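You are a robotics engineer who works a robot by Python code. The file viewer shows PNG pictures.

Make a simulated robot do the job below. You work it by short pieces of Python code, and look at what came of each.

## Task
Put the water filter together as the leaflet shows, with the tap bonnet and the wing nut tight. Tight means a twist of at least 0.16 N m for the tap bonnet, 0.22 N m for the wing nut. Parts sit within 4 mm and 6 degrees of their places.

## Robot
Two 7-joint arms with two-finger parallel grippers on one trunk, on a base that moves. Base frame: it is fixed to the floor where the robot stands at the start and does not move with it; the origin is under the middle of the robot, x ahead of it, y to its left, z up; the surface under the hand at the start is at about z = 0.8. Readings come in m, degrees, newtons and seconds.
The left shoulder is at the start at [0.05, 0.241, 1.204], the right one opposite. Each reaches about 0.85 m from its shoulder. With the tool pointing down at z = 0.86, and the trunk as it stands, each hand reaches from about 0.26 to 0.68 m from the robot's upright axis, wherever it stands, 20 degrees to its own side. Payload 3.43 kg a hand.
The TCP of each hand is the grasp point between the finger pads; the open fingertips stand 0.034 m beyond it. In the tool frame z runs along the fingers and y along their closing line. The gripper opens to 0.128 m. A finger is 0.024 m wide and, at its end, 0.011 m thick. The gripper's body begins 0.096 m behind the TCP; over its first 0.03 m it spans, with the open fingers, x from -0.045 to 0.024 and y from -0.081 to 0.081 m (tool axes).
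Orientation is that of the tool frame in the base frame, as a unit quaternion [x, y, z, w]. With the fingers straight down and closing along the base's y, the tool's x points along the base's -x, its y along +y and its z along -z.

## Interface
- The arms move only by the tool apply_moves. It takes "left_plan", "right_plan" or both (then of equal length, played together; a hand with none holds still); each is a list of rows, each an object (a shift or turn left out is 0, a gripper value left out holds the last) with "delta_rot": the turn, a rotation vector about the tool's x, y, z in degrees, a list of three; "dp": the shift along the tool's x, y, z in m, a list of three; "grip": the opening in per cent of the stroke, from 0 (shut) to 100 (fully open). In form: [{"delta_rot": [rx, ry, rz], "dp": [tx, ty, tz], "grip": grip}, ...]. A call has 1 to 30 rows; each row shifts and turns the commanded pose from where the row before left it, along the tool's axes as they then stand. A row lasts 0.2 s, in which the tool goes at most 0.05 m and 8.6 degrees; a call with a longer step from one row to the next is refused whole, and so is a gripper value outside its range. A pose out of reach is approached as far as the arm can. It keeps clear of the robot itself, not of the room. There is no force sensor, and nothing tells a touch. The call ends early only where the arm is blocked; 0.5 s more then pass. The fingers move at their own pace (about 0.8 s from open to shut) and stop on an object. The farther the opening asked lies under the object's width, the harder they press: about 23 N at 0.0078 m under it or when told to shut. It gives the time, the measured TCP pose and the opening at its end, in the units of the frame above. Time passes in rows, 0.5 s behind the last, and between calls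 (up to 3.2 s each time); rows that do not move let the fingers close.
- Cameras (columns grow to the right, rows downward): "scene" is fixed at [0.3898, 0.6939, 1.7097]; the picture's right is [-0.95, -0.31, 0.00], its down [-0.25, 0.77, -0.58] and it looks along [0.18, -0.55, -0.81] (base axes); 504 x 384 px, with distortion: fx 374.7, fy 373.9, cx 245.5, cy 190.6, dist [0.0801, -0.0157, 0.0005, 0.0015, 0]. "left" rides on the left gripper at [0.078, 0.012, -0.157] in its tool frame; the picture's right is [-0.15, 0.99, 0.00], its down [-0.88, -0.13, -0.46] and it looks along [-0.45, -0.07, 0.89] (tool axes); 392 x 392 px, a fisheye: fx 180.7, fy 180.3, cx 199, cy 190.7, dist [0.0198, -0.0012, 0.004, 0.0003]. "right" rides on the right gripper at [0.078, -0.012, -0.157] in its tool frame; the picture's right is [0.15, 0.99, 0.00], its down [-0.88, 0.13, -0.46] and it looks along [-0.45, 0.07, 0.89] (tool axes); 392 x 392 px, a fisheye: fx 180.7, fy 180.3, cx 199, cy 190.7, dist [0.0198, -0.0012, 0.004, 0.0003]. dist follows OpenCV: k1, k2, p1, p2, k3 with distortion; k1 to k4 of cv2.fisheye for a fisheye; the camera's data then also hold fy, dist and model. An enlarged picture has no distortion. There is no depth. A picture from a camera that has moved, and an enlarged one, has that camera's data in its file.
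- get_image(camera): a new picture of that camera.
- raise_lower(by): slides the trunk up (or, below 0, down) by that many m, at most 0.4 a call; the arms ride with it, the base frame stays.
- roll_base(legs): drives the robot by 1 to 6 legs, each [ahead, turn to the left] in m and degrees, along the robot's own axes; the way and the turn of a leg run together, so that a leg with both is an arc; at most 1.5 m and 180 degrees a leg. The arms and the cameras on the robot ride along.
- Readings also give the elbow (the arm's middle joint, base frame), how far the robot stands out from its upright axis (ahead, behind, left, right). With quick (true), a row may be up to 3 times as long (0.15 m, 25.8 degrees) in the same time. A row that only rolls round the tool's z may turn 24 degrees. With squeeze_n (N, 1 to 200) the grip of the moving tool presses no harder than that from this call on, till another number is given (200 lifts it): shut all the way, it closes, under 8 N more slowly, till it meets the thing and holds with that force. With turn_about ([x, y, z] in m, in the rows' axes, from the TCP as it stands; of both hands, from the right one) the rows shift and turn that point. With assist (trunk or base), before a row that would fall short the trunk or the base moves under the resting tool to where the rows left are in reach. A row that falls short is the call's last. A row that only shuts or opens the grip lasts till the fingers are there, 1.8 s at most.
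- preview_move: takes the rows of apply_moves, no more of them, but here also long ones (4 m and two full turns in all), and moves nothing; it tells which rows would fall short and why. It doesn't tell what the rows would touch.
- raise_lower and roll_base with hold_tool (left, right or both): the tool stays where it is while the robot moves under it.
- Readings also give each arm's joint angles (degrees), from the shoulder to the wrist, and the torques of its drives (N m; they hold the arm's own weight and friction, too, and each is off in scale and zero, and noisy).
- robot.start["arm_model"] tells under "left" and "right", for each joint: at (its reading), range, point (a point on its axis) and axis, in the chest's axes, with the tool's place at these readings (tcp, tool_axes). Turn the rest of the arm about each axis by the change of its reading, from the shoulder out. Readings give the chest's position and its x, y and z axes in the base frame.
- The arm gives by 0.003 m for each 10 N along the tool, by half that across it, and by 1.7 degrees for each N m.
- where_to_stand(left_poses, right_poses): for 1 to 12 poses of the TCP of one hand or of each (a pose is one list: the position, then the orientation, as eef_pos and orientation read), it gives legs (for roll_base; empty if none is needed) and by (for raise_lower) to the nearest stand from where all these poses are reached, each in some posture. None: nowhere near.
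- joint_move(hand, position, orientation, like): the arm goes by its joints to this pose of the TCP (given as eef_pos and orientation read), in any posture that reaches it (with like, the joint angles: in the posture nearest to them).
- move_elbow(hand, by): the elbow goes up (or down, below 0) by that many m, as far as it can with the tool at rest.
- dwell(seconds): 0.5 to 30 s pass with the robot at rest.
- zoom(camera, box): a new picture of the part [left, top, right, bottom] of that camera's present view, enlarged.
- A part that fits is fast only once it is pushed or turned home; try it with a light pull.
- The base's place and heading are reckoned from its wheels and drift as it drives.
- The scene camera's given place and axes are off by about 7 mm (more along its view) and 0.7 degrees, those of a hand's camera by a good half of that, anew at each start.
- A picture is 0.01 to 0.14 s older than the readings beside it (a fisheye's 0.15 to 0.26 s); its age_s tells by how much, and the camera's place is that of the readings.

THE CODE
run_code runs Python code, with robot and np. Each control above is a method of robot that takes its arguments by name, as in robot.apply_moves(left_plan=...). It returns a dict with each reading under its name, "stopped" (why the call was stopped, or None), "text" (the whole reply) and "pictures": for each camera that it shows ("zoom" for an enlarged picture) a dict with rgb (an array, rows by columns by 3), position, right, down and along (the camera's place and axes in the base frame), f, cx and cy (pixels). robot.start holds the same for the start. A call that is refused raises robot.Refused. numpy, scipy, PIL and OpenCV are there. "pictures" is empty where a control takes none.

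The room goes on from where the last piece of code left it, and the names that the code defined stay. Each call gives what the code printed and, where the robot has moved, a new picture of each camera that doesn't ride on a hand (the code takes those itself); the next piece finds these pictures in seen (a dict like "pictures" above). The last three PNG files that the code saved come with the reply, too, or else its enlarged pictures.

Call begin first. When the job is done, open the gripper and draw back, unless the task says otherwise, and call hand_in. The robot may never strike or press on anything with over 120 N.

Request:
begin()

```text
The code runs in /workdir/runs/start0.
time: 0.0
left_eef_pos: [0.3722, 0.2361, 1.1142]
left_orientation: [0.001, 1.0, 0.001, 0.0]
left_width: 0.1282
left_joint angles: [-28.0, 134.4, 43.4, 116.9, 127.1, -78.6, 50.0]
left_joint torques: [8.87, 4.1, 4.8, -3.76, 0.01, -0.01, -0.03]
left_elbow: [0.1675, 0.4547, 1.397]
right_eef_pos: [0.4226, -0.1257, 1.1093]
right_orientation: [0.0, 1.0, -0.001, -0.001]
right_width: 0.1281
right_joint angles: [95.6, 31.6, -70.8, 102.1, -80.1, 110.5, -106.9]
right_joint torques: [9.09, -0.48, 7.91, -1.31, 0.05, 0.05, 0.1]
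right_elbow: [0.3243, -0.3885, 1.2385]
trunk travel left (down, up): [-0.375, 0.026]
robot x, y, heading: [0.0012, -0.0021, -0.1]
stands out: [0.467, 0.28, 0.526, 0.454]
chest position: [-0.0001, 0.0003, 1.2044]
chest axes: [[1.0, 0.0, 0.0], [0.0, 1.0, 0.0], [0.0, 0.0, 1.0]]
at 0 s; pictures: scene
```

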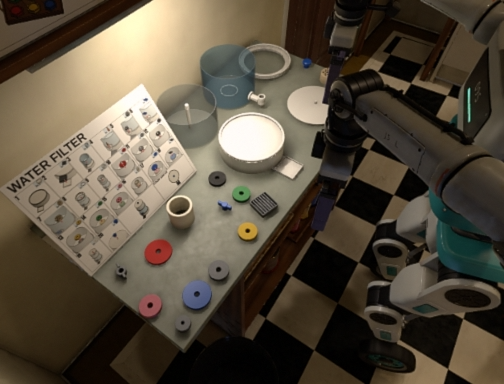

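```python
from PIL import Image
import cv2, json
print(robot.start.keys())
print(robot.start['arm_model'])
def save(p,name,scale=1):
    im=Image.fromarray(np.asarray(p['rgb']).astype(np.uint8))
    if scale!=1: im=im.resize((int(im.width*scale),int(im.height*scale)),Image.LANCZOS)
    im.save(name)
r=robot.zoom(camera='scene',box=[0,80,205,285])
p=r['pictures']['zoom'];print({k:v for k,v in p.items() if k!='rgb'},p['rgb'].shape)
save(p,'z0.png',2)
l=robot.get_image(camera='left');save(l['pictures']['left'],'l.png',2)
l=robot.get_image(camera='right');save(l['pictures']['right'],'r.png',2)
print(l['text'])
print({k:v for k,v in l['pictures']['right'].items() if k!='rgb'})
```

```text
dict_keys(['stopped', 'text', 'time', 'left_eef_pos', 'left_orientation', 'left_width', 'left_joint angles', 'left_joint torques', 'left_elbow', 'right_eef_pos', 'right_orientation', 'right_width', 'right_joint angles', 'right_joint torques', 'right_elbow', 'trunk travel left (down, up)', 'robot x, y, heading', 'stands out', 'chest position', 'chest axes', 'pictures', 'arm_model'])
{'left': {'at': [-28.03, 134.43, 43.4, 116.91, 127.13, -78.6, 50.01], 'range': [[-66.0, 170.0], [-23.0, 147.0], [-147.0, 147.0], [2.0, 144.0], [-164.0, 164.0], [-115.0, 115.0], [-172.0, 172.0]], 'point': [[0.05, 0.1768, 0.0], [0.05, 0.2412, 0.0], [0.0806, 0.3076, 0.0575], [0.1694, 0.4529, 0.1934], [0.2435, 0.3891, 0.1863], [0.3718, 0.2356, 0.1459], [0.3718, 0.2357, 0.0909]], 'axis': [[0.0, -1.0, 0.0], [0.8827, 0.0, -0.4699], [-0.3289, -0.7141, -0.618], [0.3628, 0.5087, -0.7808], [-0.6286, 0.7521, 0.1979], [-0.7674, -0.6412, -0.0011], [-0.0006, -0.0009, 1.0]], 'slides': [False, False, False, False, False, False, False], 'tcp': [0.3719, 0.2359, -0.0901], 'tool_axes': [[-1.0, 0.002, -0.0006], [0.002, 1.0, 0.0009], [0.0006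, 0.0009, -1.0]]}, 'right': {'at': [95.61, 31.63, -70.79, 102.12, -80.13, 110.48, -106.89], 'range': [[-66.0, 170.0], [-23.0, 147.0], [-147.0, 147.0], [2.0, 144.0], [-164.0, 164.0], [-115.0, 115.0], [-172.0, 172.0]], 'point': [[0.05, -0.1767, 0.0], [0.05, -0.2411, 0.0], [0.1288, -0.2899, 0.0077], [0.3219, -0.3876, 0.0333], [0.3666, -0.3085, 0.0701], [0.4221, -0.1256, 0.1415], [0.4221, -0.1256, 0.0865]], 'axis': [[0.0, -1.0, 0.0], [0.0978, 0.0, -0.9952], [0.8474, -0.5244, 0.0833], [-0.2641, -0.2801, 0.9229], [0.2724, 0.8963, 0.35], [-0.9568, 0.2907, 0.0002], [-0.0002, 0.0001, -1.0]], 'slides': [False, False, False, False, False, False, False], 'tcp': [0.4221, -0.1256, -0.0945], 'tool_axes': [[-1.0, 0.0002, 0.0002], [0.0002, 1.0, 0.0001], [-0.0002, 0.0001, -1.0]]}}
{'position': array([0.3898, 0.6939, 1.7097]), 'right': array([-0.9502, -0.3116,  0.    ]), 'down': array([-0.2532,  0.7721, -0.5828]), 'along': array([ 0.1816, -0.5538, -0.8126]), 'f': 702.6, 'cx': 473.1, 'cy': 206.3, 'age_s': 0.017} (383, 504, 3)
taken
{'position': array([ 0.3428, -0.1374,  1.2652]), 'right': array([-1.469e-01,  9.892e-01,  7.000e-04]), 'down': array([0.8806, 0.1305, 0.4554]), 'along': array([ 0.4504,  0.0674, -0.8903]), 'f': 180.7, 'cx': 199.0, 'cy': 190.7, 'fy': 180.3, 'dist': array([ 0.0198, -0.0012,  0.004 ,  0.0003]), 'model': 'fisheye', 'age_s': 0.22}
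at 0 s; pictures: z0.png, l.png, r.png
```

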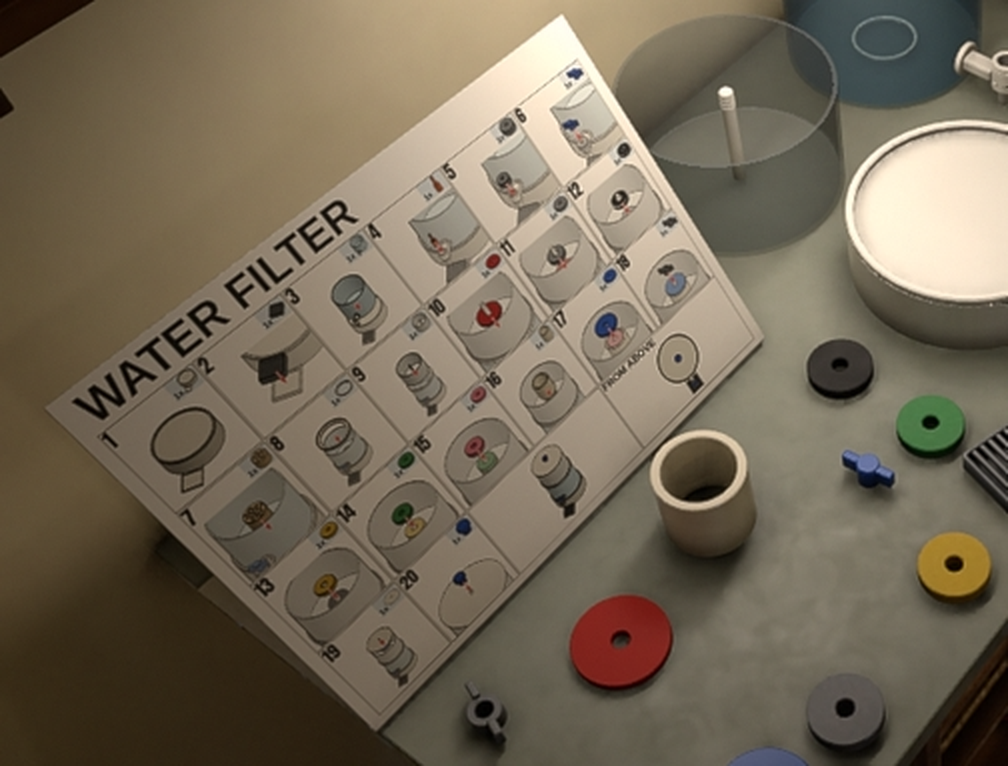

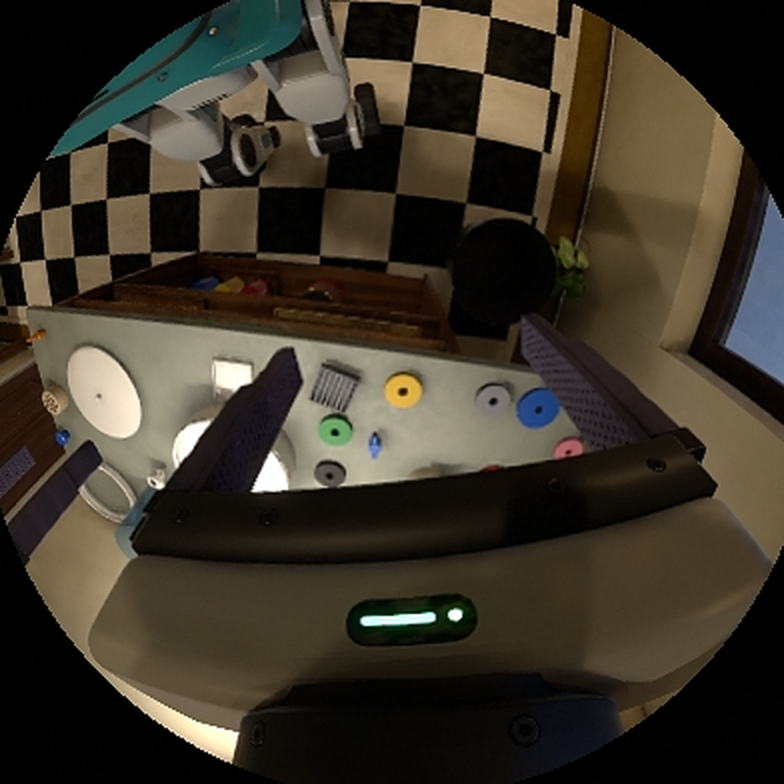

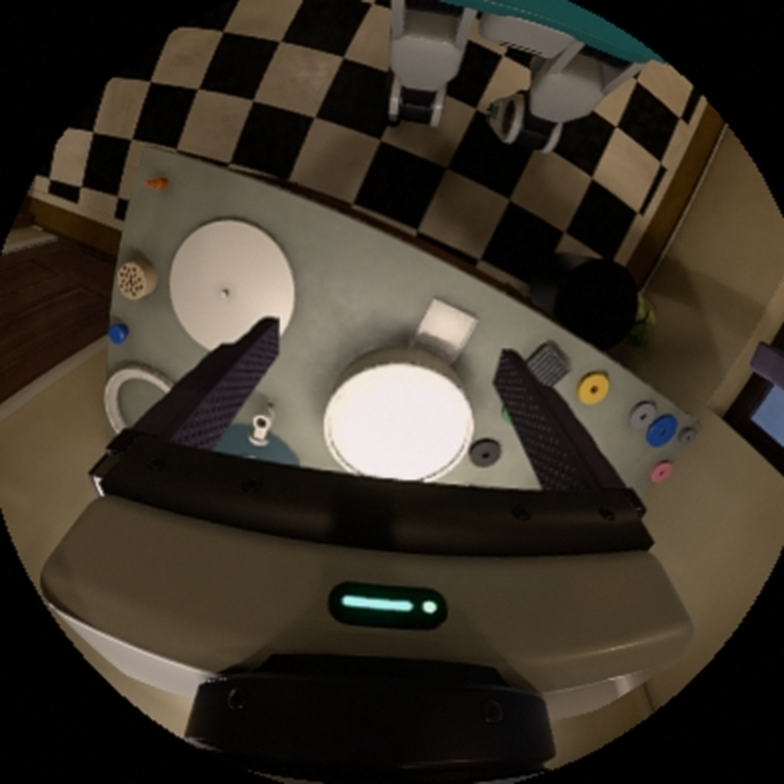

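```python
def zoom(cam,box):
    return robot.zoom(camera=cam,box=[float(b) for b in box])['pictures']['zoom']
def proj(p,P):
    P=np.asarray(P,float)
    d=P-p['position']
    x=d@p['right'];y=d@p['down'];z=d@p['along']
    return np.stack([p['cx']+p['f']*x/z,p['cy']+p.get('fy',p['f'])*y/z],-1)
Z={}
tiles=[]
for y in range(80,290,48):
  for x in range(-10,210,64):
    xx=max(x,0)
    tiles.append(zoom('scene',[xx,y,xx+84,y+64]))
print(len(tiles),tiles[0]['rgb'].shape,tiles[0]['f'])
# mosaic in undistorted image plane
F=tiles[0]['f']
def mosaic(tiles,F,x0,x1,y0,y1):
    W=int((x1-x0)*F);H=int((y1-y0)*F)
    u,v=np.meshgrid(np.arange(W)/F+x0,np.arange(H)/F+y0)
    acc=np.zeros((H,W,3));ws=np.zeros((H,W))
    for t in tiles:
        mx=(u*t['f']+t['cx']).astype(np.float32);my=(v*t['f']+t['cy']).astype(np.float32)
        h,w=t['rgb'].shape[:2]
        wt=np.clip(np.minimum(np.minimum(mx,w-1-mx),np.minimum(my,h-1-my)),0,30)
        acc+=cv2.remap(t['rgb'],mx,my,cv2.INTER_CUBIC)*wt[...,None];ws+=wt
    return (acc/np.maximum(ws,1e-6)[...,None]).clip(0,255).astype(np.uint8)
x0,x1,y0,y1=-0.66,-0.10,-0.30,0.25
M=mosaic(tiles,F,x0,x1,y0,y1)
Image.fromarray(M).save('mos.png');print(M.shape)
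print([ (t['along'],t['f']) for t in tiles[:3]])
```

```text
20 (383, 504, 3) 2261.9
(1244, 1266, 3)
[(array([ 0.1816, -0.5538, -0.8126]), 2261.9), (array([ 0.1816, -0.5538, -0.8126]), 2253.3), (array([ 0.1816, -0.5538, -0.8126]), 2250.5)]
at 0 s; pictures: mos.png
```

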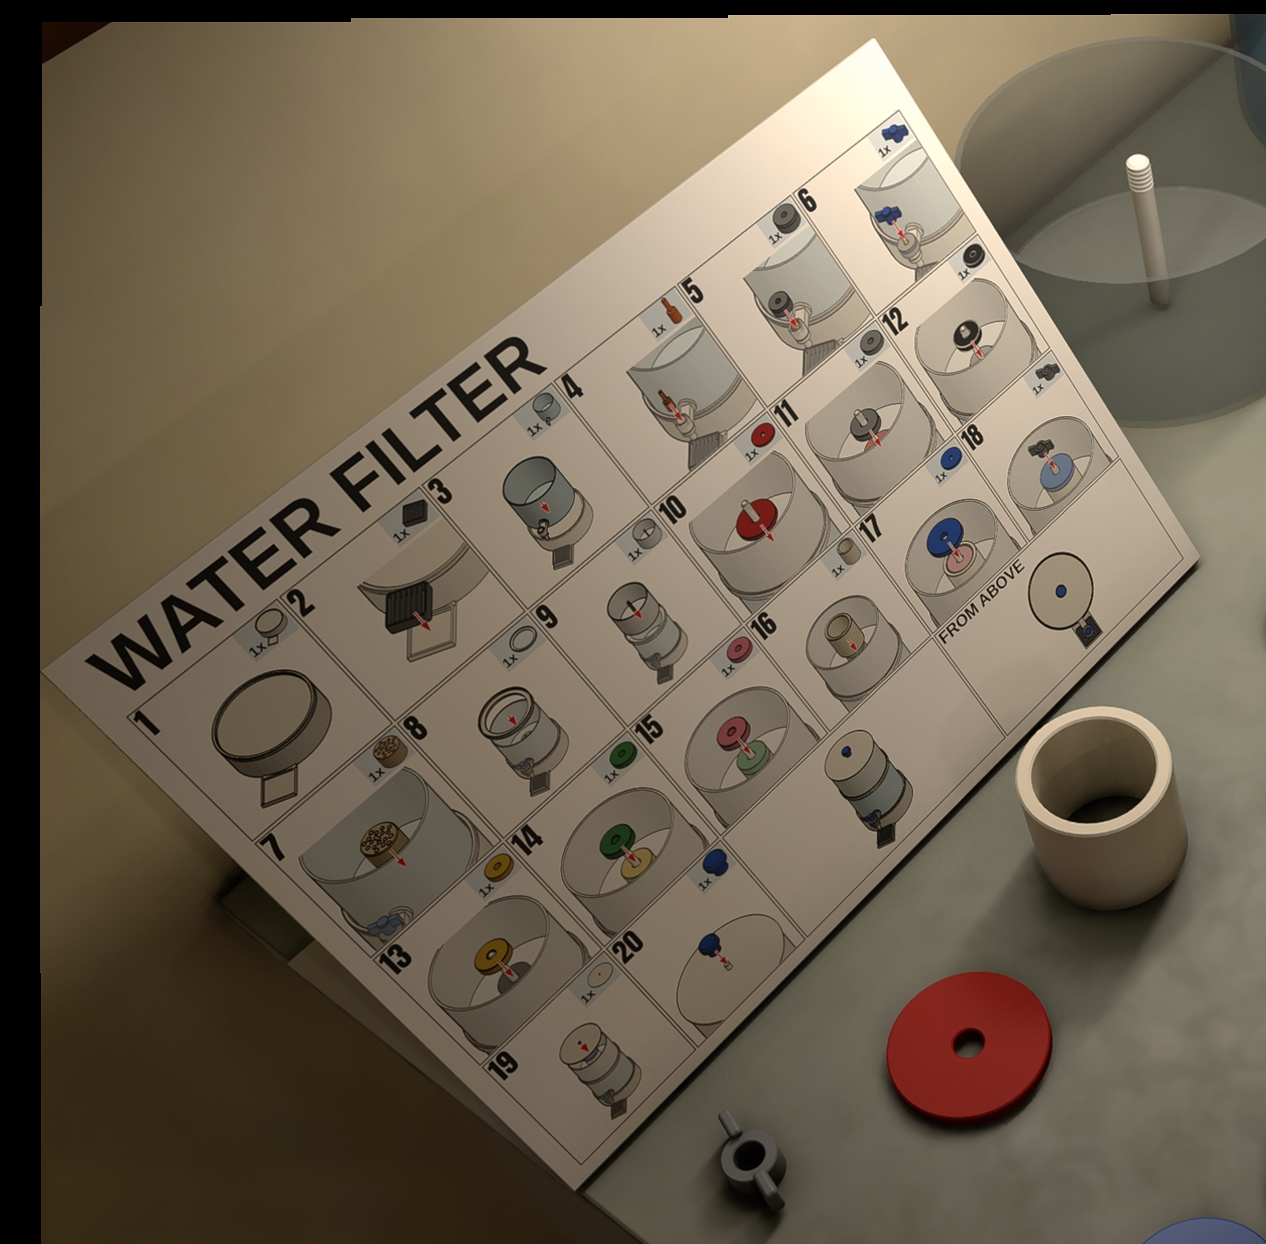

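```python
src=np.float32([[42,669],[874,38],[1199,564],[576,1190]])
W,H=2400,1700
Hm=cv2.getPerspectiveTransform(src,np.float32([[0,0],[W,0],[W,H],[0,H]]))
L=cv2.warpPerspective(M,Hm,(W,H),flags=cv2.INTER_CUBIC)
g=cv2.GaussianBlur(cv2.dilate(L,np.ones((61,61),np.uint8)).astype(float),(0,0),60)
L2=(L/g*245).clip(0,255).astype(np.uint8)
Image.fromarray(L2[180:940,:1250]).save('a.png')
Image.fromarray(L2[180:940,1150:]).save('b.png')
Image.fromarray(L2[900:]).resize((1800,600)).save('c.png')
```

```text
at 0 s; pictures: a.png, b.png, c.png
```

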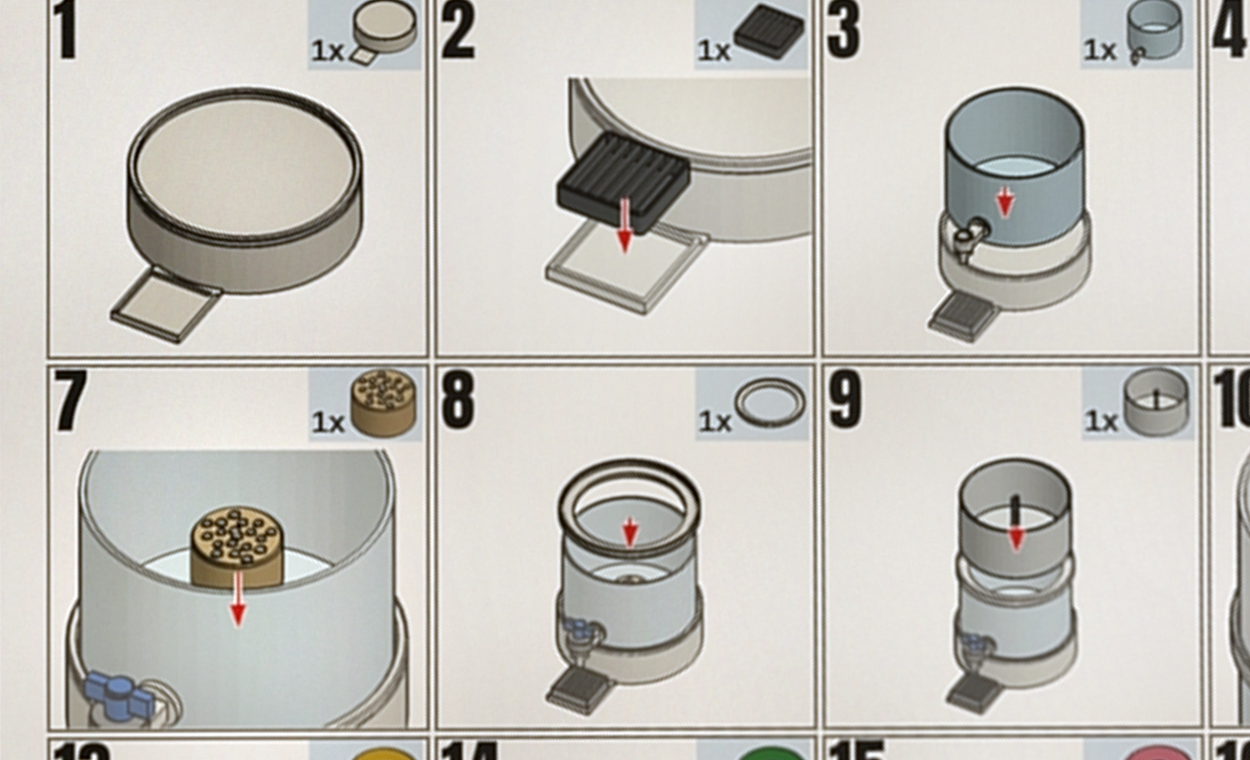

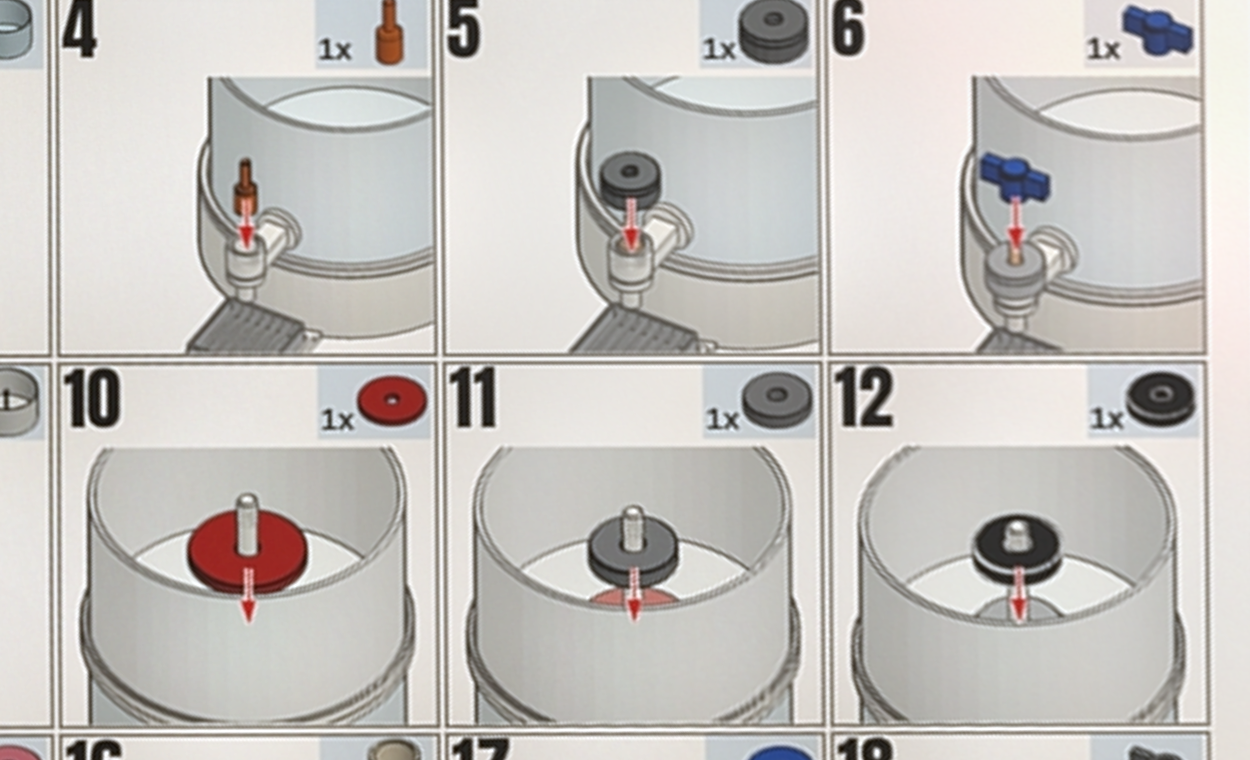

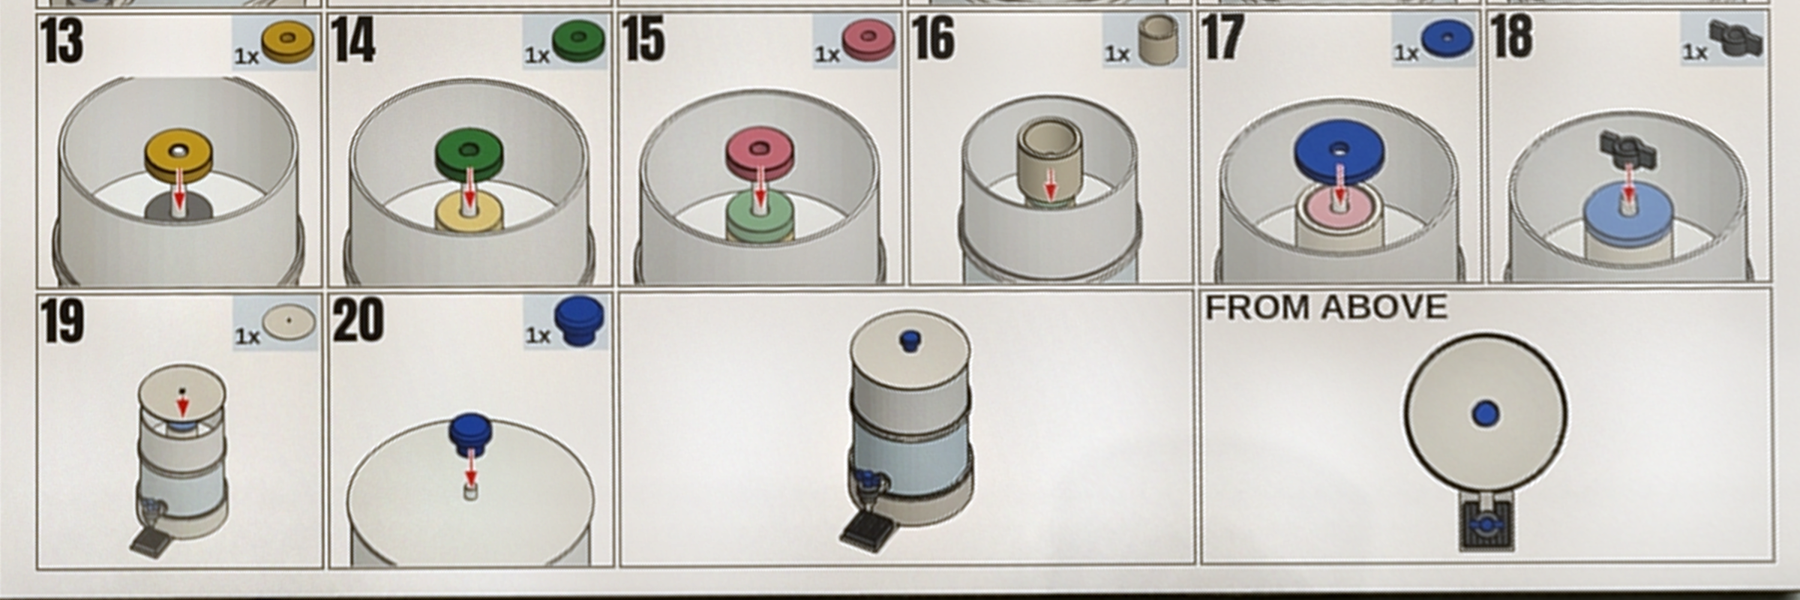

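```python
def scene_mosaic(bx0,by0,bx1,by1,F=2250):
    tiles=[]
    ys=np.arange(by0,by1-20,54);xs=np.arange(bx0,bx1-20,72)
    for y in ys:
        for x in xs:
            yy=min(y,384-64);xx=min(x,504-84)
            tiles.append(zoom('scene',[xx,yy,xx+84,yy+64]))
    x0=(bx0-245.5)/374.7;x1=(bx1-245.5)/374.7;y0=(by0-190.6)/373.9;y1=(by1-190.6)/373.9
    M=mosaic(tiles,F,x0,x1,y0,y1)
    p=dict(tiles[0]);p['rgb']=M;p['f']=F;p['cx']=-x0*F;p['cy']=-y0*F
    return p
S1=scene_mosaic(145,25,350,200);save(S1,'a.png')
S2=scene_mosaic(100,150,320,355);save(S2,'b.png')
```

```text
at 0 s; pictures: a.png, b.png
```

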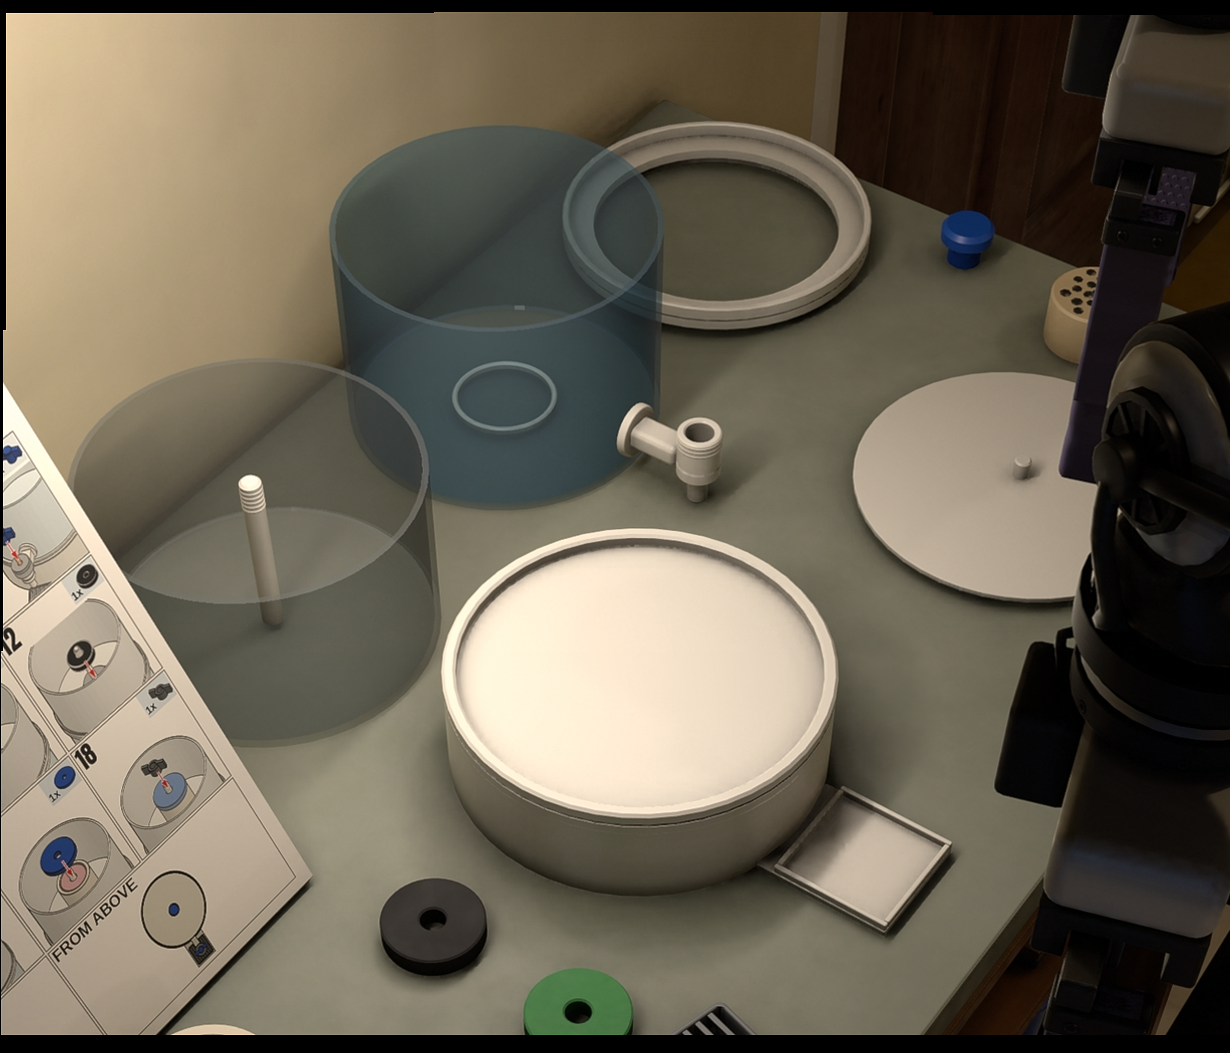

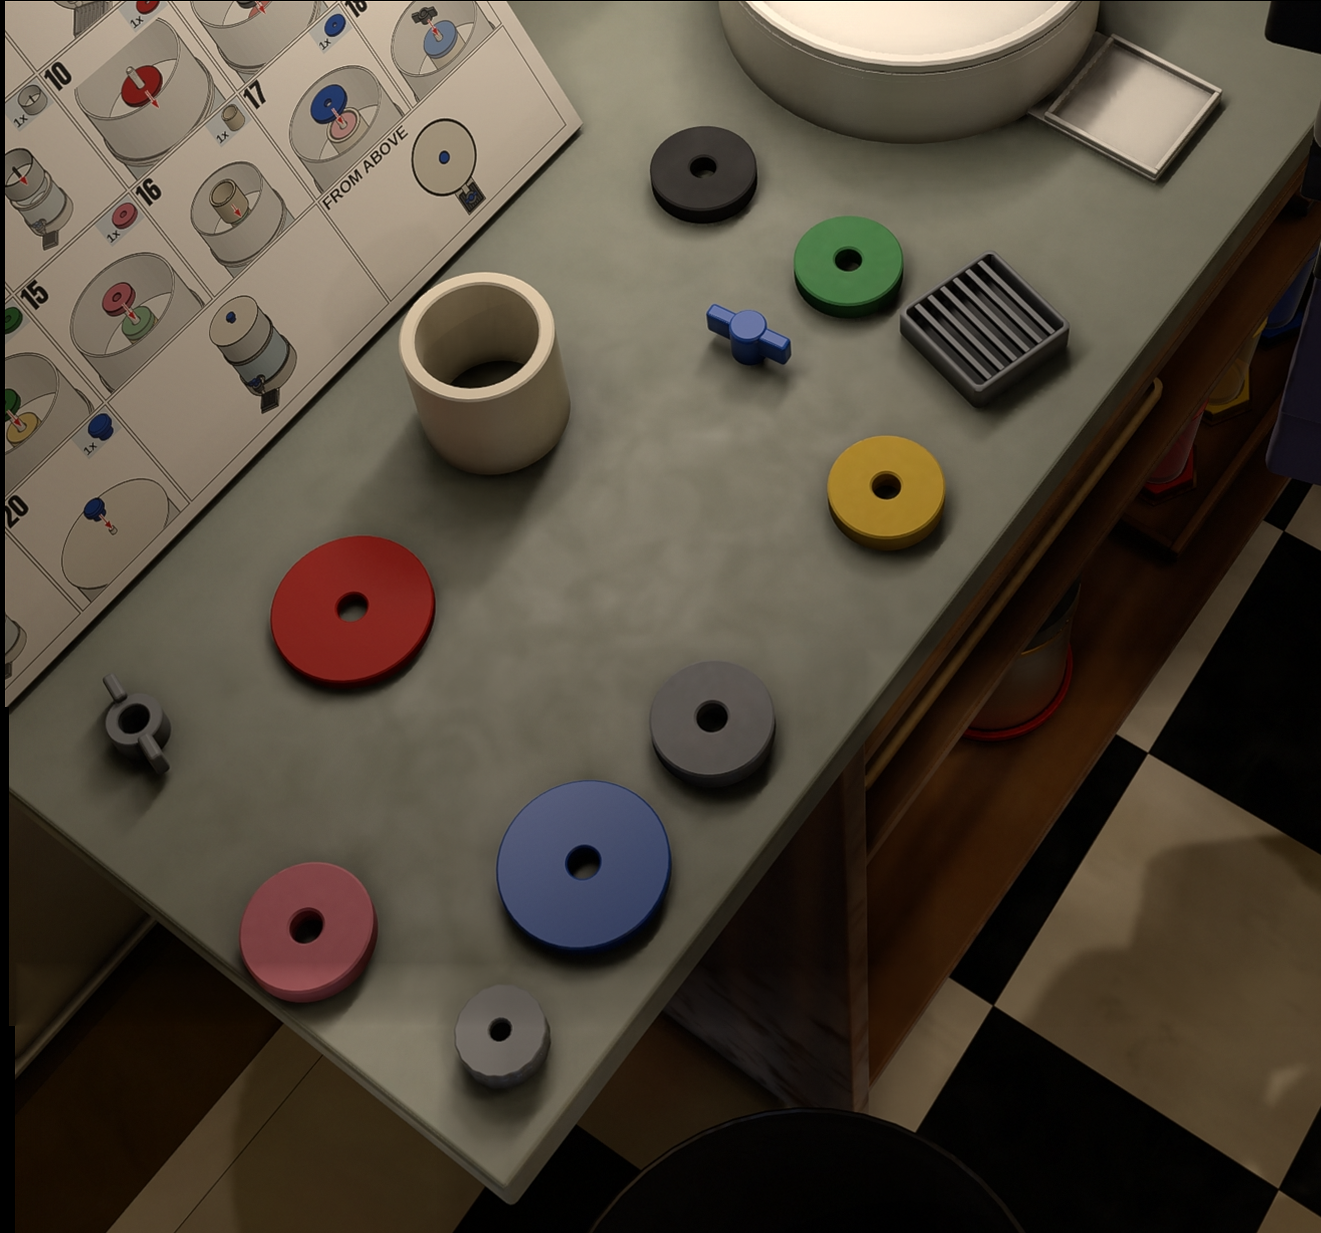

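```python
import time
from scipy.spatial.transform import Rotation as R
from scipy.optimize import least_squares
np.set_printoptions(precision=4,suppress=True,linewidth=160)
def ray(p,uv):
    u,v=uv
    x=(u-p['cx'])/p['f'];y=(v-p['cy'])/p.get('fy',p['f'])
    if p.get('model')=='fisheye':
        td=np.hypot(x,y);k=p['dist'];t=td
        for i in range(10):
            t=td/(1+k[0]*t**2+k[1]*t**4+k[2]*t**6+k[3]*t**8)
        d=np.array([np.sin(t)*x/max(td,1e-9),np.sin(t)*y/max(td,1e-9),np.cos(t)])
    else:
        d=np.array([x,y,1.])
    d=d[0]*p['right']+d[1]*p['down']+d[2]*p['along']
    return d/np.linalg.norm(d)
def onz(p,uv,z):
    d=ray(p,uv);return p['position']+d*(z-p['position'][2])/d[2]
for n,S,uv,z in [('base',S1,(641,675),.86),('tray',S1,(864,855),.805),('tank',S1,(505,396),.803),('tap',S1,(700,431),.845),('upper',S1,(274,622),.803),('ring',S1,(716,220),.815),('knob',S1,(967,227),.825),('lid',S1,(1022,476),.807),
  ('black',S2,(704,167),.812),('green',S2,(848,259),.812),('handle',S2,(748,324),.82),('grate',S2,(985,318),.815),('yellow',S2,(886,485),.812),('grey',S2,(712,715),.812),('blue',S2,(583,862),.808),('bonnet',S2,(500,1028),.818),('pink',S2,(306,926),.812),('wing',S2,(134,717),.815),('red',S2,(352,605),.806),('sleeve',S2,(477,335),.86),
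  ('corner',S2,(510,1188),.8),('edge',S2,(1300,140),.8),('corner far',S1,(664,101),.8),('leafA',S2,(582,125),.8),('leafB',S2,(10,708),.8)]:
    print(n,onz(S,uv,z))
Rt=robot.get_image(camera='right')['pictures']['right']
print('stem',onz(Rt,(81,91.5),.8),'stone',onz(Rt,(67,140),.83),'knob',onz(Rt,(59,166),.825),'lid',onz(Rt,(112,147),.807),'black',onz(Rt,(242.5,226),.812),'yellow',onz(Rt,(297,194),.812))
```

```text
base [ 0.6251 -0.0859  0.86  ]
tray [ 0.4918 -0.0505  0.805 ]
tank [ 0.791  -0.3359  0.803 ]
tap [ 0.6552 -0.2943  0.845 ]
upper [ 0.8496 -0.1128  0.803 ]
ring [ 0.7139 -0.5291  0.815 ]
knob [ 0.5552 -0.5586  0.825 ]
lid [ 0.4743 -0.3588  0.807 ]
black [0.6865 0.0632 0.812 ]
green [0.5996 0.0944 0.812 ]
handle [0.6308 0.1504 0.82  ]
grate [0.5257 0.1088 0.815 ]
yellow [0.543  0.2087 0.812 ]
grey [0.579  0.3386 0.812 ]
blue [0.6075 0.4143 0.808 ]
bonnet [0.6104 0.4892 0.818 ]
pink [0.7026 0.475  0.812 ]
wing [0.8116 0.4172 0.815 ]
red [0.7502 0.337  0.806 ]
sleeve [0.7342 0.2185 0.86  ]
corner [0.5869 0.5393 0.8   ]
edge [ 0.4052 -0.0572  0.8   ]
corner far [ 0.7922 -0.6683  0.8   ]
leafA [0.7601 0.0488 0.8   ]
leafB [0.8718 0.4256 0.8   ]
stem [ 0.3204 -0.4705  0.8   ] stone [ 0.4569 -0.5017  0.83  ] knob [ 0.5435 -0.5522  0.825 ] lid [ 0.4755 -0.3602  0.807 ] black [0.6788 0.0553 0.812 ] yellow [0.5385 0.2033 0.812 ]
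at 0 s; pictures: none, as the robot has not moved
```

```python
ST=dict(robot.start)
print({k:v for k,v in ST.items() if k not in('text','pictures','arm_model')})
sc=robot.get_image(camera='scene')['pictures']['scene']
print({k:v for k,v in sc.items() if k!='rgb'})
def scray(uv):
    K=np.array([[374.7,0,245.5],[0,373.9,190.6],[0,0,1]])
    x,y=cv2.undistortPoints(np.array([[uv]],float),K,np.array([0.0801,-0.0157,0.0005,0.0015,0]))[0,0]
    return x*sc['right']+y*sc['down']+sc['along']
def sconz(uv,z):
    d=scray(uv);return sc['position']+d*(z-sc['position'][2])/d[2]
print('wheel L front',sconz((360,350),0.07),sconz((388,356),0.07),'wheel R',sconz((372,262),0.07),'bin',sconz((225,340),0.35),sconz((275,375),0.35))
Z=zoom('scene',[250,150,504,384]);save(Z,'a.png',2)
print(robot.preview_move(left_plan=[{'dp':[-0.3,0,0]}])['text'])
print(robot.where_to_stand(left_poses=[[0.81,0.417,0.84,0,1,0,0]])['text'])
```

```text
{'stopped': None, 'time': 0.0, 'left_eef_pos': [0.3722, 0.2361, 1.1142], 'left_orientation': [0.001, 1.0, 0.001, 0.0], 'left_width': 0.1282, 'left_joint angles': [-28.0, 134.4, 43.4, 116.9, 127.1, -78.6, 50.0], 'left_joint torques': [8.87, 4.1, 4.8, -3.76, 0.01, -0.01, -0.03], 'left_elbow': [0.1675, 0.4547, 1.397], 'right_eef_pos': [0.4226, -0.1257, 1.1093], 'right_orientation': [0.0, 1.0, -0.001, -0.001], 'right_width': 0.1281, 'right_joint angles': [95.6, 31.6, -70.8, 102.1, -80.1, 110.5, -106.9], 'right_joint torques': [9.09, -0.48, 7.91, -1.31, 0.05, 0.05, 0.1], 'right_elbow': [0.3243, -0.3885, 1.2385], 'trunk travel left (down, up)': [-0.375, 0.026], 'robot x, y, heading': [0.0012, -0.0021, -0.1], 'stands out': [0.467, 0.28, 0.526, 0.454], 'chest position': [-0.0001, 0.0003, 1.2044], 'chest axes': [[1.0, 0.0, 0.0], [0.0, 1.0, 0.0], [0.0, 0.0, 1.0]]}
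{'position': array([0.3898, 0.6939, 1.7097]), 'right': array([-0.9502, -0.3116,  0.    ]), 'down': array([-0.2532,  0.7721, -0.5828]), 'along': array([ 0.1816, -0.5538, -0.8126]), 'f': 374.7, 'cx': 245.5, 'cy': 190.6, 'fy': 373.9, 'dist': array([ 0.0801, -0.0157,  0.0005,  0.0015,  0.    ]), 'model': 'radial', 'age_s': 0.017}
wheel L front [0.0668 0.1896 0.07  ] [-0.0408  0.1755  0.07  ] wheel R [ 0.065  -0.2163  0.07  ] bin [0.5636 0.391  0.35  ] [0.3724 0.4403 0.35  ]
left hand would fall short: row 1 (row 1: joint 1, 2 at its end (1 is at the shoulder); short by 0.12 m and 0.0 degrees; no clear posture reaches the last pose from here; it does with the base 0.1 m ahead and 0.0 to the left; it does with the tool turned by [21.0, -21.0, 0.0] degrees about the base axes; with assist the robot looks for a place from which the rows are in reach)
legs: [[0.0, 45.0], [0.2121, 0.0], [0.0, -75.0]]
by: -0.1
at 0 s; pictures: scene, a.png
```

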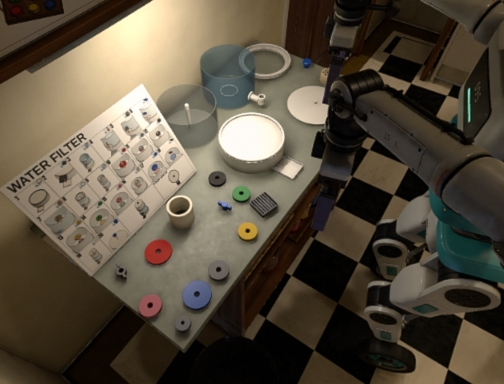

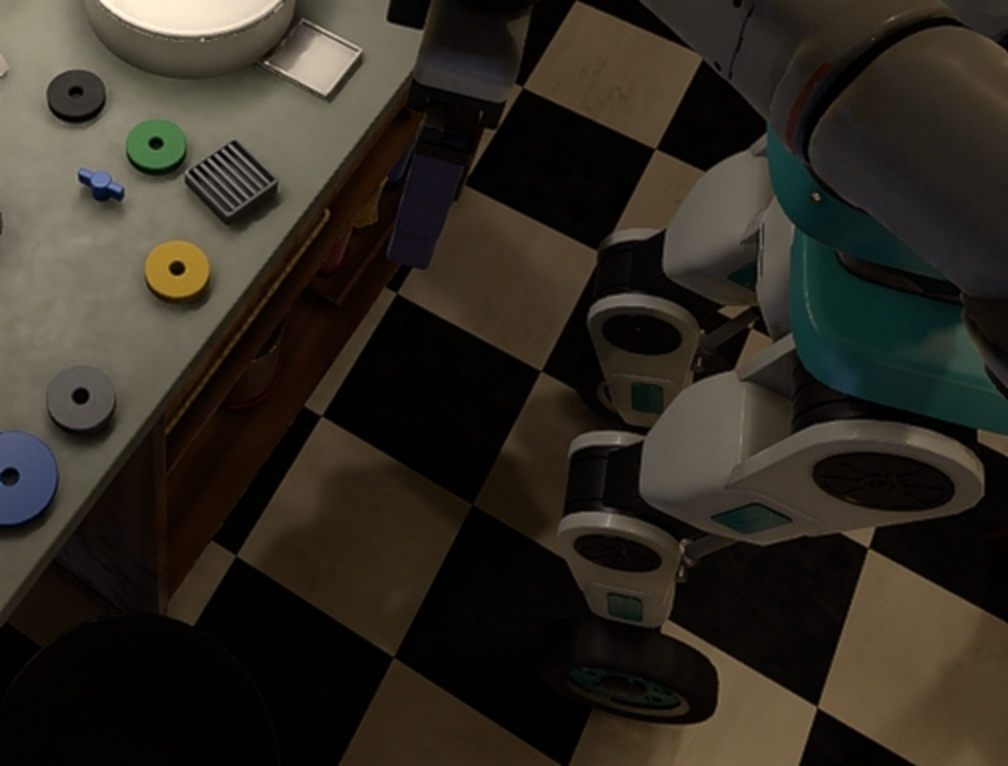

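```python
lib=r'''
import numpy as np, cv2, time, pickle
from PIL import Image, ImageDraw
from scipy.spatial.transform import Rotation as R
from scipy.optimize import least_squares
def upd(r):
    for k,v in r.items():
        if k not in('pictures','text'): ST[k]=v
    if r.get('stopped'): print('STOPPED:',r['stopped'])
    return r
def mkT(p,Rm):
    T=np.eye(4);T[:3,:3]=Rm;T[:3,3]=p;return T
def meas(h):
    return mkT(ST[h+'_eef_pos'],R.from_quat(ST[h+'_orientation']).as_matrix())
def Rz(a): return R.from_euler('z',a,degrees=True).as_matrix()
def Rv(v): return R.from_rotvec(np.asarray(v,float),degrees=True).as_matrix()
RD=np.diag([-1.,1,-1])
def down(yaw=0,tilt=0):
    # yaw about base z; tilt>0 : fingers lean toward tool -x (away from camera)
    return Rz(yaw)@RD@Rv([0,-tilt,0])
def yawof(T):
    y=T[:3,1];return np.degrees(np.arctan2(-y[0],y[1]))
def dT(A,B):
    return (B[:3,3]-A[:3,3])*1000, R.from_matrix(B[:3,:3]@A[:3,:3].T).as_rotvec(degrees=True)
def interp(A,B,step=0.04,ang=8.0,n=None):
    rv=R.from_matrix(A[:3,:3].T@B[:3,:3]).as_rotvec(degrees=True)
    d=B[:3,3]-A[:3,3]
    if n is None: n=max(1,int(np.ceil(max(np.linalg.norm(d)/step,np.linalg.norm(rv)/ang)-1e-9)))
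    return [mkT(A[:3,3]+d*i/n,A[:3,:3]@Rv(rv*i/n)) for i in range(1,n+1)]
def rows_of(A,Ts):
    rows=[]
    for T in Ts:
        D=np.linalg.inv(A)@T
        rows.append({'dp':[float(x) for x in D[:3,3]],'delta_rot':[float(x) for x in R.from_matrix(D[:3,:3]).as_rotvec(degrees=True)]})
        A=T
    return rows
def play(h,Ts,grip=None,**kw):
    r=None
    for i in range(0,len(Ts),30):
        ch=Ts[i:i+30]
        rows=rows_of(CMD[h],ch)
        if grip is not None and i==0: rows[0]['grip']=float(grip)
        r=upd(robot.apply_moves(**{h+'_plan':rows},**kw))
        CMD[h]=ch[-1]
        e,a=dT(CMD[h],meas(h))
        if r['stopped'] or 'short' in r['text']:
            print(r['text'][:600]);CMD[h]=meas(h);raise RuntimeError('stopped')
    return r
def show(h):
    T=meas(h);e,a=dT(CMD[h],T)
    print(h,'pos',T[:3,3],'yaw %.1f'%yawof(T),'z',T[:3,2].round(3),'err mm',e.round(1),'deg',a.round(2),'w %.4f'%ST[h+'_width'],'q',np.round(ST[h+'_joint angles']).astype(int))
def goto(h,p=None,Rm=None,step=0.04,ang=8.0,grip=None,quiet=False,**kw):
    A=CMD[h]
    B=mkT(A[:3,3] if p is None else p,A[:3,:3] if Rm is None else Rm)
    r=play(h,interp(A,B,step,ang),grip,**kw)
    if not quiet: show(h)
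    return r
def path(h,wps,step=0.04,ang=8.0,grip=None,quiet=False,**kw):
    A=CMD[h];Ts=[]
    for p,Rm in wps:
        B=mkT(A[:3,3] if p is None else p,A[:3,:3] if Rm is None else Rm)
        Ts+=interp(A,B,step,ang);A=B
    r=play(h,Ts,grip,**kw)
    if not quiet: show(h)
    return r
def rel(h,d,step=0.04,**kw): return goto(h,CMD[h][:3,3]+np.asarray(d,float),step=step,**kw)
def grip(h,w=None,pct=None,**kw):
    if pct is None: pct=min(100,w/0.128*100)
    r=upd(robot.apply_moves(**{h+'_plan':[{'grip':float(pct)}]},**kw))
    print(h,'width',ST[h+'_width']);return r
def jmove(h,p,Rm,like=None):
    kw={} if like is None else {'like':[float(x) for x in like]}
    r=upd(robot.joint_move(hand=h,position=[float(x) for x in p],orientation=[float(x) for x in R.from_matrix(Rm).as_quat()],**kw))
    CMD[h]=mkT(p,Rm);show(h);return r
def prev(h,wps):
    A=CMD[h];Ts=[]
    for p,Rm in wps:
        Ts.append(mkT(A[:3,3] if p is None else p,A[:3,:3] if Rm is None else Rm));A=Ts[-1]
    return robot.preview_move(**{h+'_plan':rows_of(CMD[h],Ts)})['text']
def chestT():
    return mkT(ST['chest position'],np.array(ST['chest axes']).T)
AM=robot.start['arm_model']
def fk(h,q,C=None,pts=False):
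    m=AM[h];T=np.eye(4);P=[]
    for i in range(7):
        a=np.array(m['axis'][i]);a=a/np.linalg.norm(a);p=np.array(m['point'][i])
        P.append(T[:3,:3]@p+T[:3,3])
        Rm=cv2.Rodrigues(a*np.radians(q[i]-m['at'][i]))[0]
        T=T@mkT(p-Rm@p,Rm)
    C=chestT() if C is None else C
    out=C@T@mkT(m['tcp'],np.array(m['tool_axes']).T)
    if pts: return out,np.array(P)@C[:3,:3].T+C[:3,3]
    return out
def ik(h,T,q0,C=None,w=1e-5,marg=3):
    rg=np.array(AM[h]['range']);lo=rg[:,0]+marg;hi=rg[:,1]-marg
    q0=np.clip(np.array(q0,float),lo+.01,hi-.01)
    def f(q):
        A=fk(h,q,C)
        return np.r_[A[:3,3]-T[:3,3],0.2*cv2.Rodrigues(A[:3,:3]@T[:3,:3].T)[0].ravel(),w*(q-q0)]
    s=least_squares(f,q0,bounds=(lo,hi),max_nfev=60)
    return s.x,np.linalg.norm(s.fun[:6])
def roll(legs,**kw):
    r=upd(robot.roll_base(legs=[[float(a),float(b)] for a,b in legs],**kw))
    for h in('left','right'): CMD[h]=meas(h)
    print('base',ST['robot x, y, heading'],'chest',ST['chest position'],'out',ST['stands out']);return r
def fproj(d):
    d=np.asarray(d,float)
    r=np.hypot(d[...,0],d[...,1]);t=np.arctan2(r,d[...,2]);k=[0.0198,-0.0012,0.004,0.0003]
    td=t*(1+k[0]*t**2+k[1]*t**4+k[2]*t**6+k[3]*t**8)
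    s=td/np.maximum(r,1e-12)
    return np.stack([199+180.7*s*d[...,0],190.7+180.3*s*d[...,1]],-1)
def camT(p):
    A=np.stack([p['right'],p['down'],p['along']],1)
    U,_,V=np.linalg.svd(A)
    return mkT(p['position'],U@V)
'''
open('lib1.py','w').write(lib);exec(lib)
CMD={h:meas(h) for h in('left','right')}
print(fk('left',ST['left_joint angles']))
for b in ([160,160,226,226],[230,180,296,246],[50,100,116,166]):
    z=zoom('right',b);print({k:v for k,v in z.items() if k!='rgb'},z['rgb'].shape)
save(z,'a.png',2)
Lf=robot.get_image(camera='left')['pictures']['left']
z=zoom('left',[80,10,200,130]);save(z,'b.png',2);ZL=z
def tri(obs):
    A=np.zeros((3,3));b=np.zeros(3)
    for o,d in obs:
        d=d/np.linalg.norm(d);Pm=np.eye(3)-np.outer(d,d);A+=Pm;b+=Pm@o
    X=np.linalg.solve(A,b)
    return X,[np.linalg.norm(np.cross(X-o,d/np.linalg.norm(d))) for o,d in obs]
```

```text
[[-1.      0.0019  0.0016  0.372 ]
 [ 0.0019  1.      0.0007  0.2363]
 [-0.0016  0.0007 -1.      1.1145]
 [ 0.      0.      0.      1.    ]]
{'position': array([ 0.3428, -0.1374,  1.2652]), 'right': array([-0.1469,  0.9892,  0.0007]), 'down': array([0.8806, 0.1305, 0.4554]), 'along': array([ 0.4504,  0.0674, -0.8903]), 'f': 1044.6, 'cx': 232.2, 'cy': 181.8, 'age_s': 0.22} (392, 392, 3)
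{'position': array([ 0.3428, -0.1374,  1.2652]), 'right': array([-0.1469,  0.9892,  0.0007]), 'down': array([0.8806, 0.1305, 0.4554]), 'along': array([ 0.4504,  0.0674, -0.8903]), 'f': 895.8, 'cx': -155.6, 'cy': 68.8, 'age_s': 0.22} (392, 392, 3)
{'position': array([ 0.3428, -0.1374,  1.2652]), 'right': array([-0.1469,  0.9892,  0.0007]), 'down': array([0.8806, 0.1305, 0.4554]), 'along': array([ 0.4504,  0.0674, -0.8903]), 'f': 567.4, 'cx': 672.8, 'cy': 443.0, 'age_s': 0.22} (392, 392, 3)
at 0 s; pictures: a.png, b.png
```

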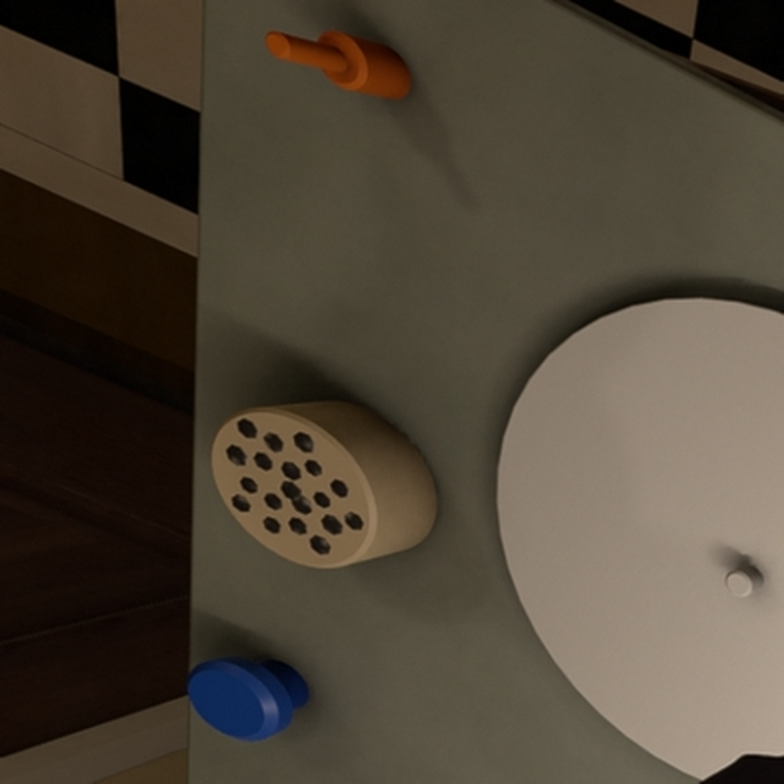

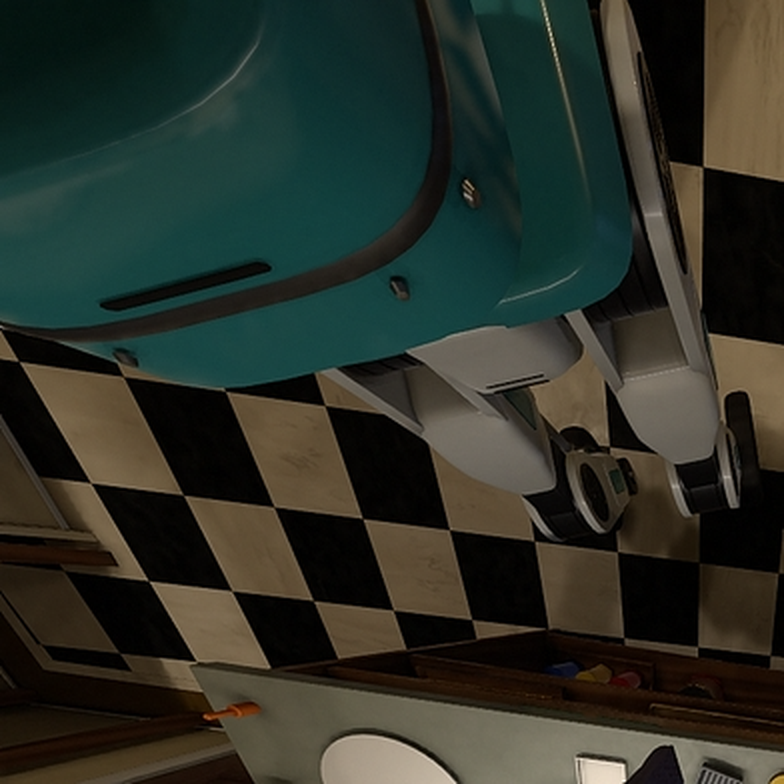

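```python
print('kneeL',tri([(ZL['position'],ray(ZL,(706/2,512/2))),(Z['position'],ray(Z,(567/2,480/2)))]))
print('kneeR',tri([(ZL['position'],ray(ZL,(570/2,540/2))),(Z['position'],ray(Z,(596/2,275/2)))]))
nU=np.array([0.956,-0.292,0]);nV=np.array([0.292,0.956,0])
for uv in [(165,618),(300,430),(480,140)]:
    P=onz(Z,(uv[0]/2,uv[1]/2),0.02);print('cab foot',P,P@nU,P@nV)
print('bin',tri([(Lf['position'],ray(Lf,(505/2,272/2))),(sc['position'],scray((229,381)))]))
for uv in [(450,270),(505,218),(560,272)]:
  for z in (0.25,0.35): P=onz(Lf,(uv[0]/2,uv[1]/2),z);print(P,P@nU,P@nV)
print(tri([(ZL['position'],ray(ZL,(398/2,289/2))),(Z['position'],ray(Z,(817/2,197/2)))]))
```

```text
kneeL (array([0.1459, 0.1359, 0.4711]), [np.float64(8.052387541951025e-05), np.float64(8.05238754194584e-05)])
kneeR (array([ 0.1419, -0.137 ,  0.437 ]), [np.float64(0.0016924110858645921), np.float64(0.0016924110858645947)])
cab foot [0.5316 0.2832 0.02  ] 0.4255382917924436 0.4259669815449482
cab foot [ 0.4295 -0.0223  0.02  ] 0.4171250306192179 0.10407887318766856
cab foot [ 0.2734 -0.6084  0.02  ] 0.43906257719388364 -0.5018116655219524
bin (array([0.4994, 0.5041, 0.3319]), [np.float64(0.011376194177557357), np.float64(0.011376194177557435)])
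[0.4821 0.3693 0.25  ] 0.3530575493730119 0.49383962094202505
[0.4637 0.3573 0.35  ] 0.33895707352441884 0.4770088466370476
[0.3486 0.5419 0.25  ] 0.17503051068413683 0.6197976056706428
[0.3433 0.5129 0.35  ] 0.1783990799428812 0.5906071036913824
[0.519  0.7042 0.25  ] 0.290530211144995 0.8247832517456904
[0.497  0.6594 0.35  ] 0.28256528021132854 0.7754783698159788
(array([ 0.0539, -0.0024,  0.853 ]), [np.float64(0.006477558265149534), np.float64(0.0064775582651496804)])
at 0 s; pictures: none, as the robot has not moved
```

```python
r=roll([[0,35],[0.125,0],[0,-52],[0.10,0]])
print(r['text'])
save(robot.get_image(camera='left')['pictures']['left'],'l.png',2)
save(robot.get_image(camera='right')['pictures']['right'],'r.png',2)
```

```text
STOPPED: stopped in leg 4: the robot was blocked (the scanner: something stands in the base's way); the commanded pose is now the measured one
base [0.1586, 0.0483, -17.3] chest [0.1548, 0.0499, 1.2035] out [0.467, 0.28, 0.526, 0.454]
time: 8.5
left_eef_pos: [0.5804, 0.164, 1.1132]
left_orientation: [0.153, 0.988, 0.001, 0.0]
left_width: 0.1282
left_joint angles: [-28.0, 134.4, 43.4, 116.9, 127.2, -78.6, 50.0]
left_joint torques: [8.83, 3.84, 4.8, -3.7, 0.0, -0.01, -0.04]
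left_elbow: [0.4506, 0.4303, 1.3984]
right_eef_pos: [0.5202, -0.1965, 1.109]
right_orientation: [0.151, 0.989, 0.0, 0.0]
right_width: 0.1281
right_joint angles: [95.6, 31.7, -70.8, 102.1, -80.2, 110.5, -106.9]
right_joint torques: [9.38, -0.28, 8.08, -1.17, 0.02, 0.07, 0.08]
right_elbow: [0.3469, -0.417, 1.2354]
trunk travel left (down, up): [-0.375, 0.026]
robot x, y, heading: [0.1586, 0.0483, -17.3]
stands out: [0.467, 0.28, 0.526, 0.454]
chest position: [0.1548, 0.0499, 1.2035]
chest axes: [[0.9545, -0.2981, 0.0], [0.2981, 0.9545, 0.0], [0.0, 0.0, 1.0]]
stopped in leg 4: the robot was blocked (the scanner: something stands in the base's way); the commanded pose is now the measured one
at 9 s; pictures: scene, l.png, r.png
```

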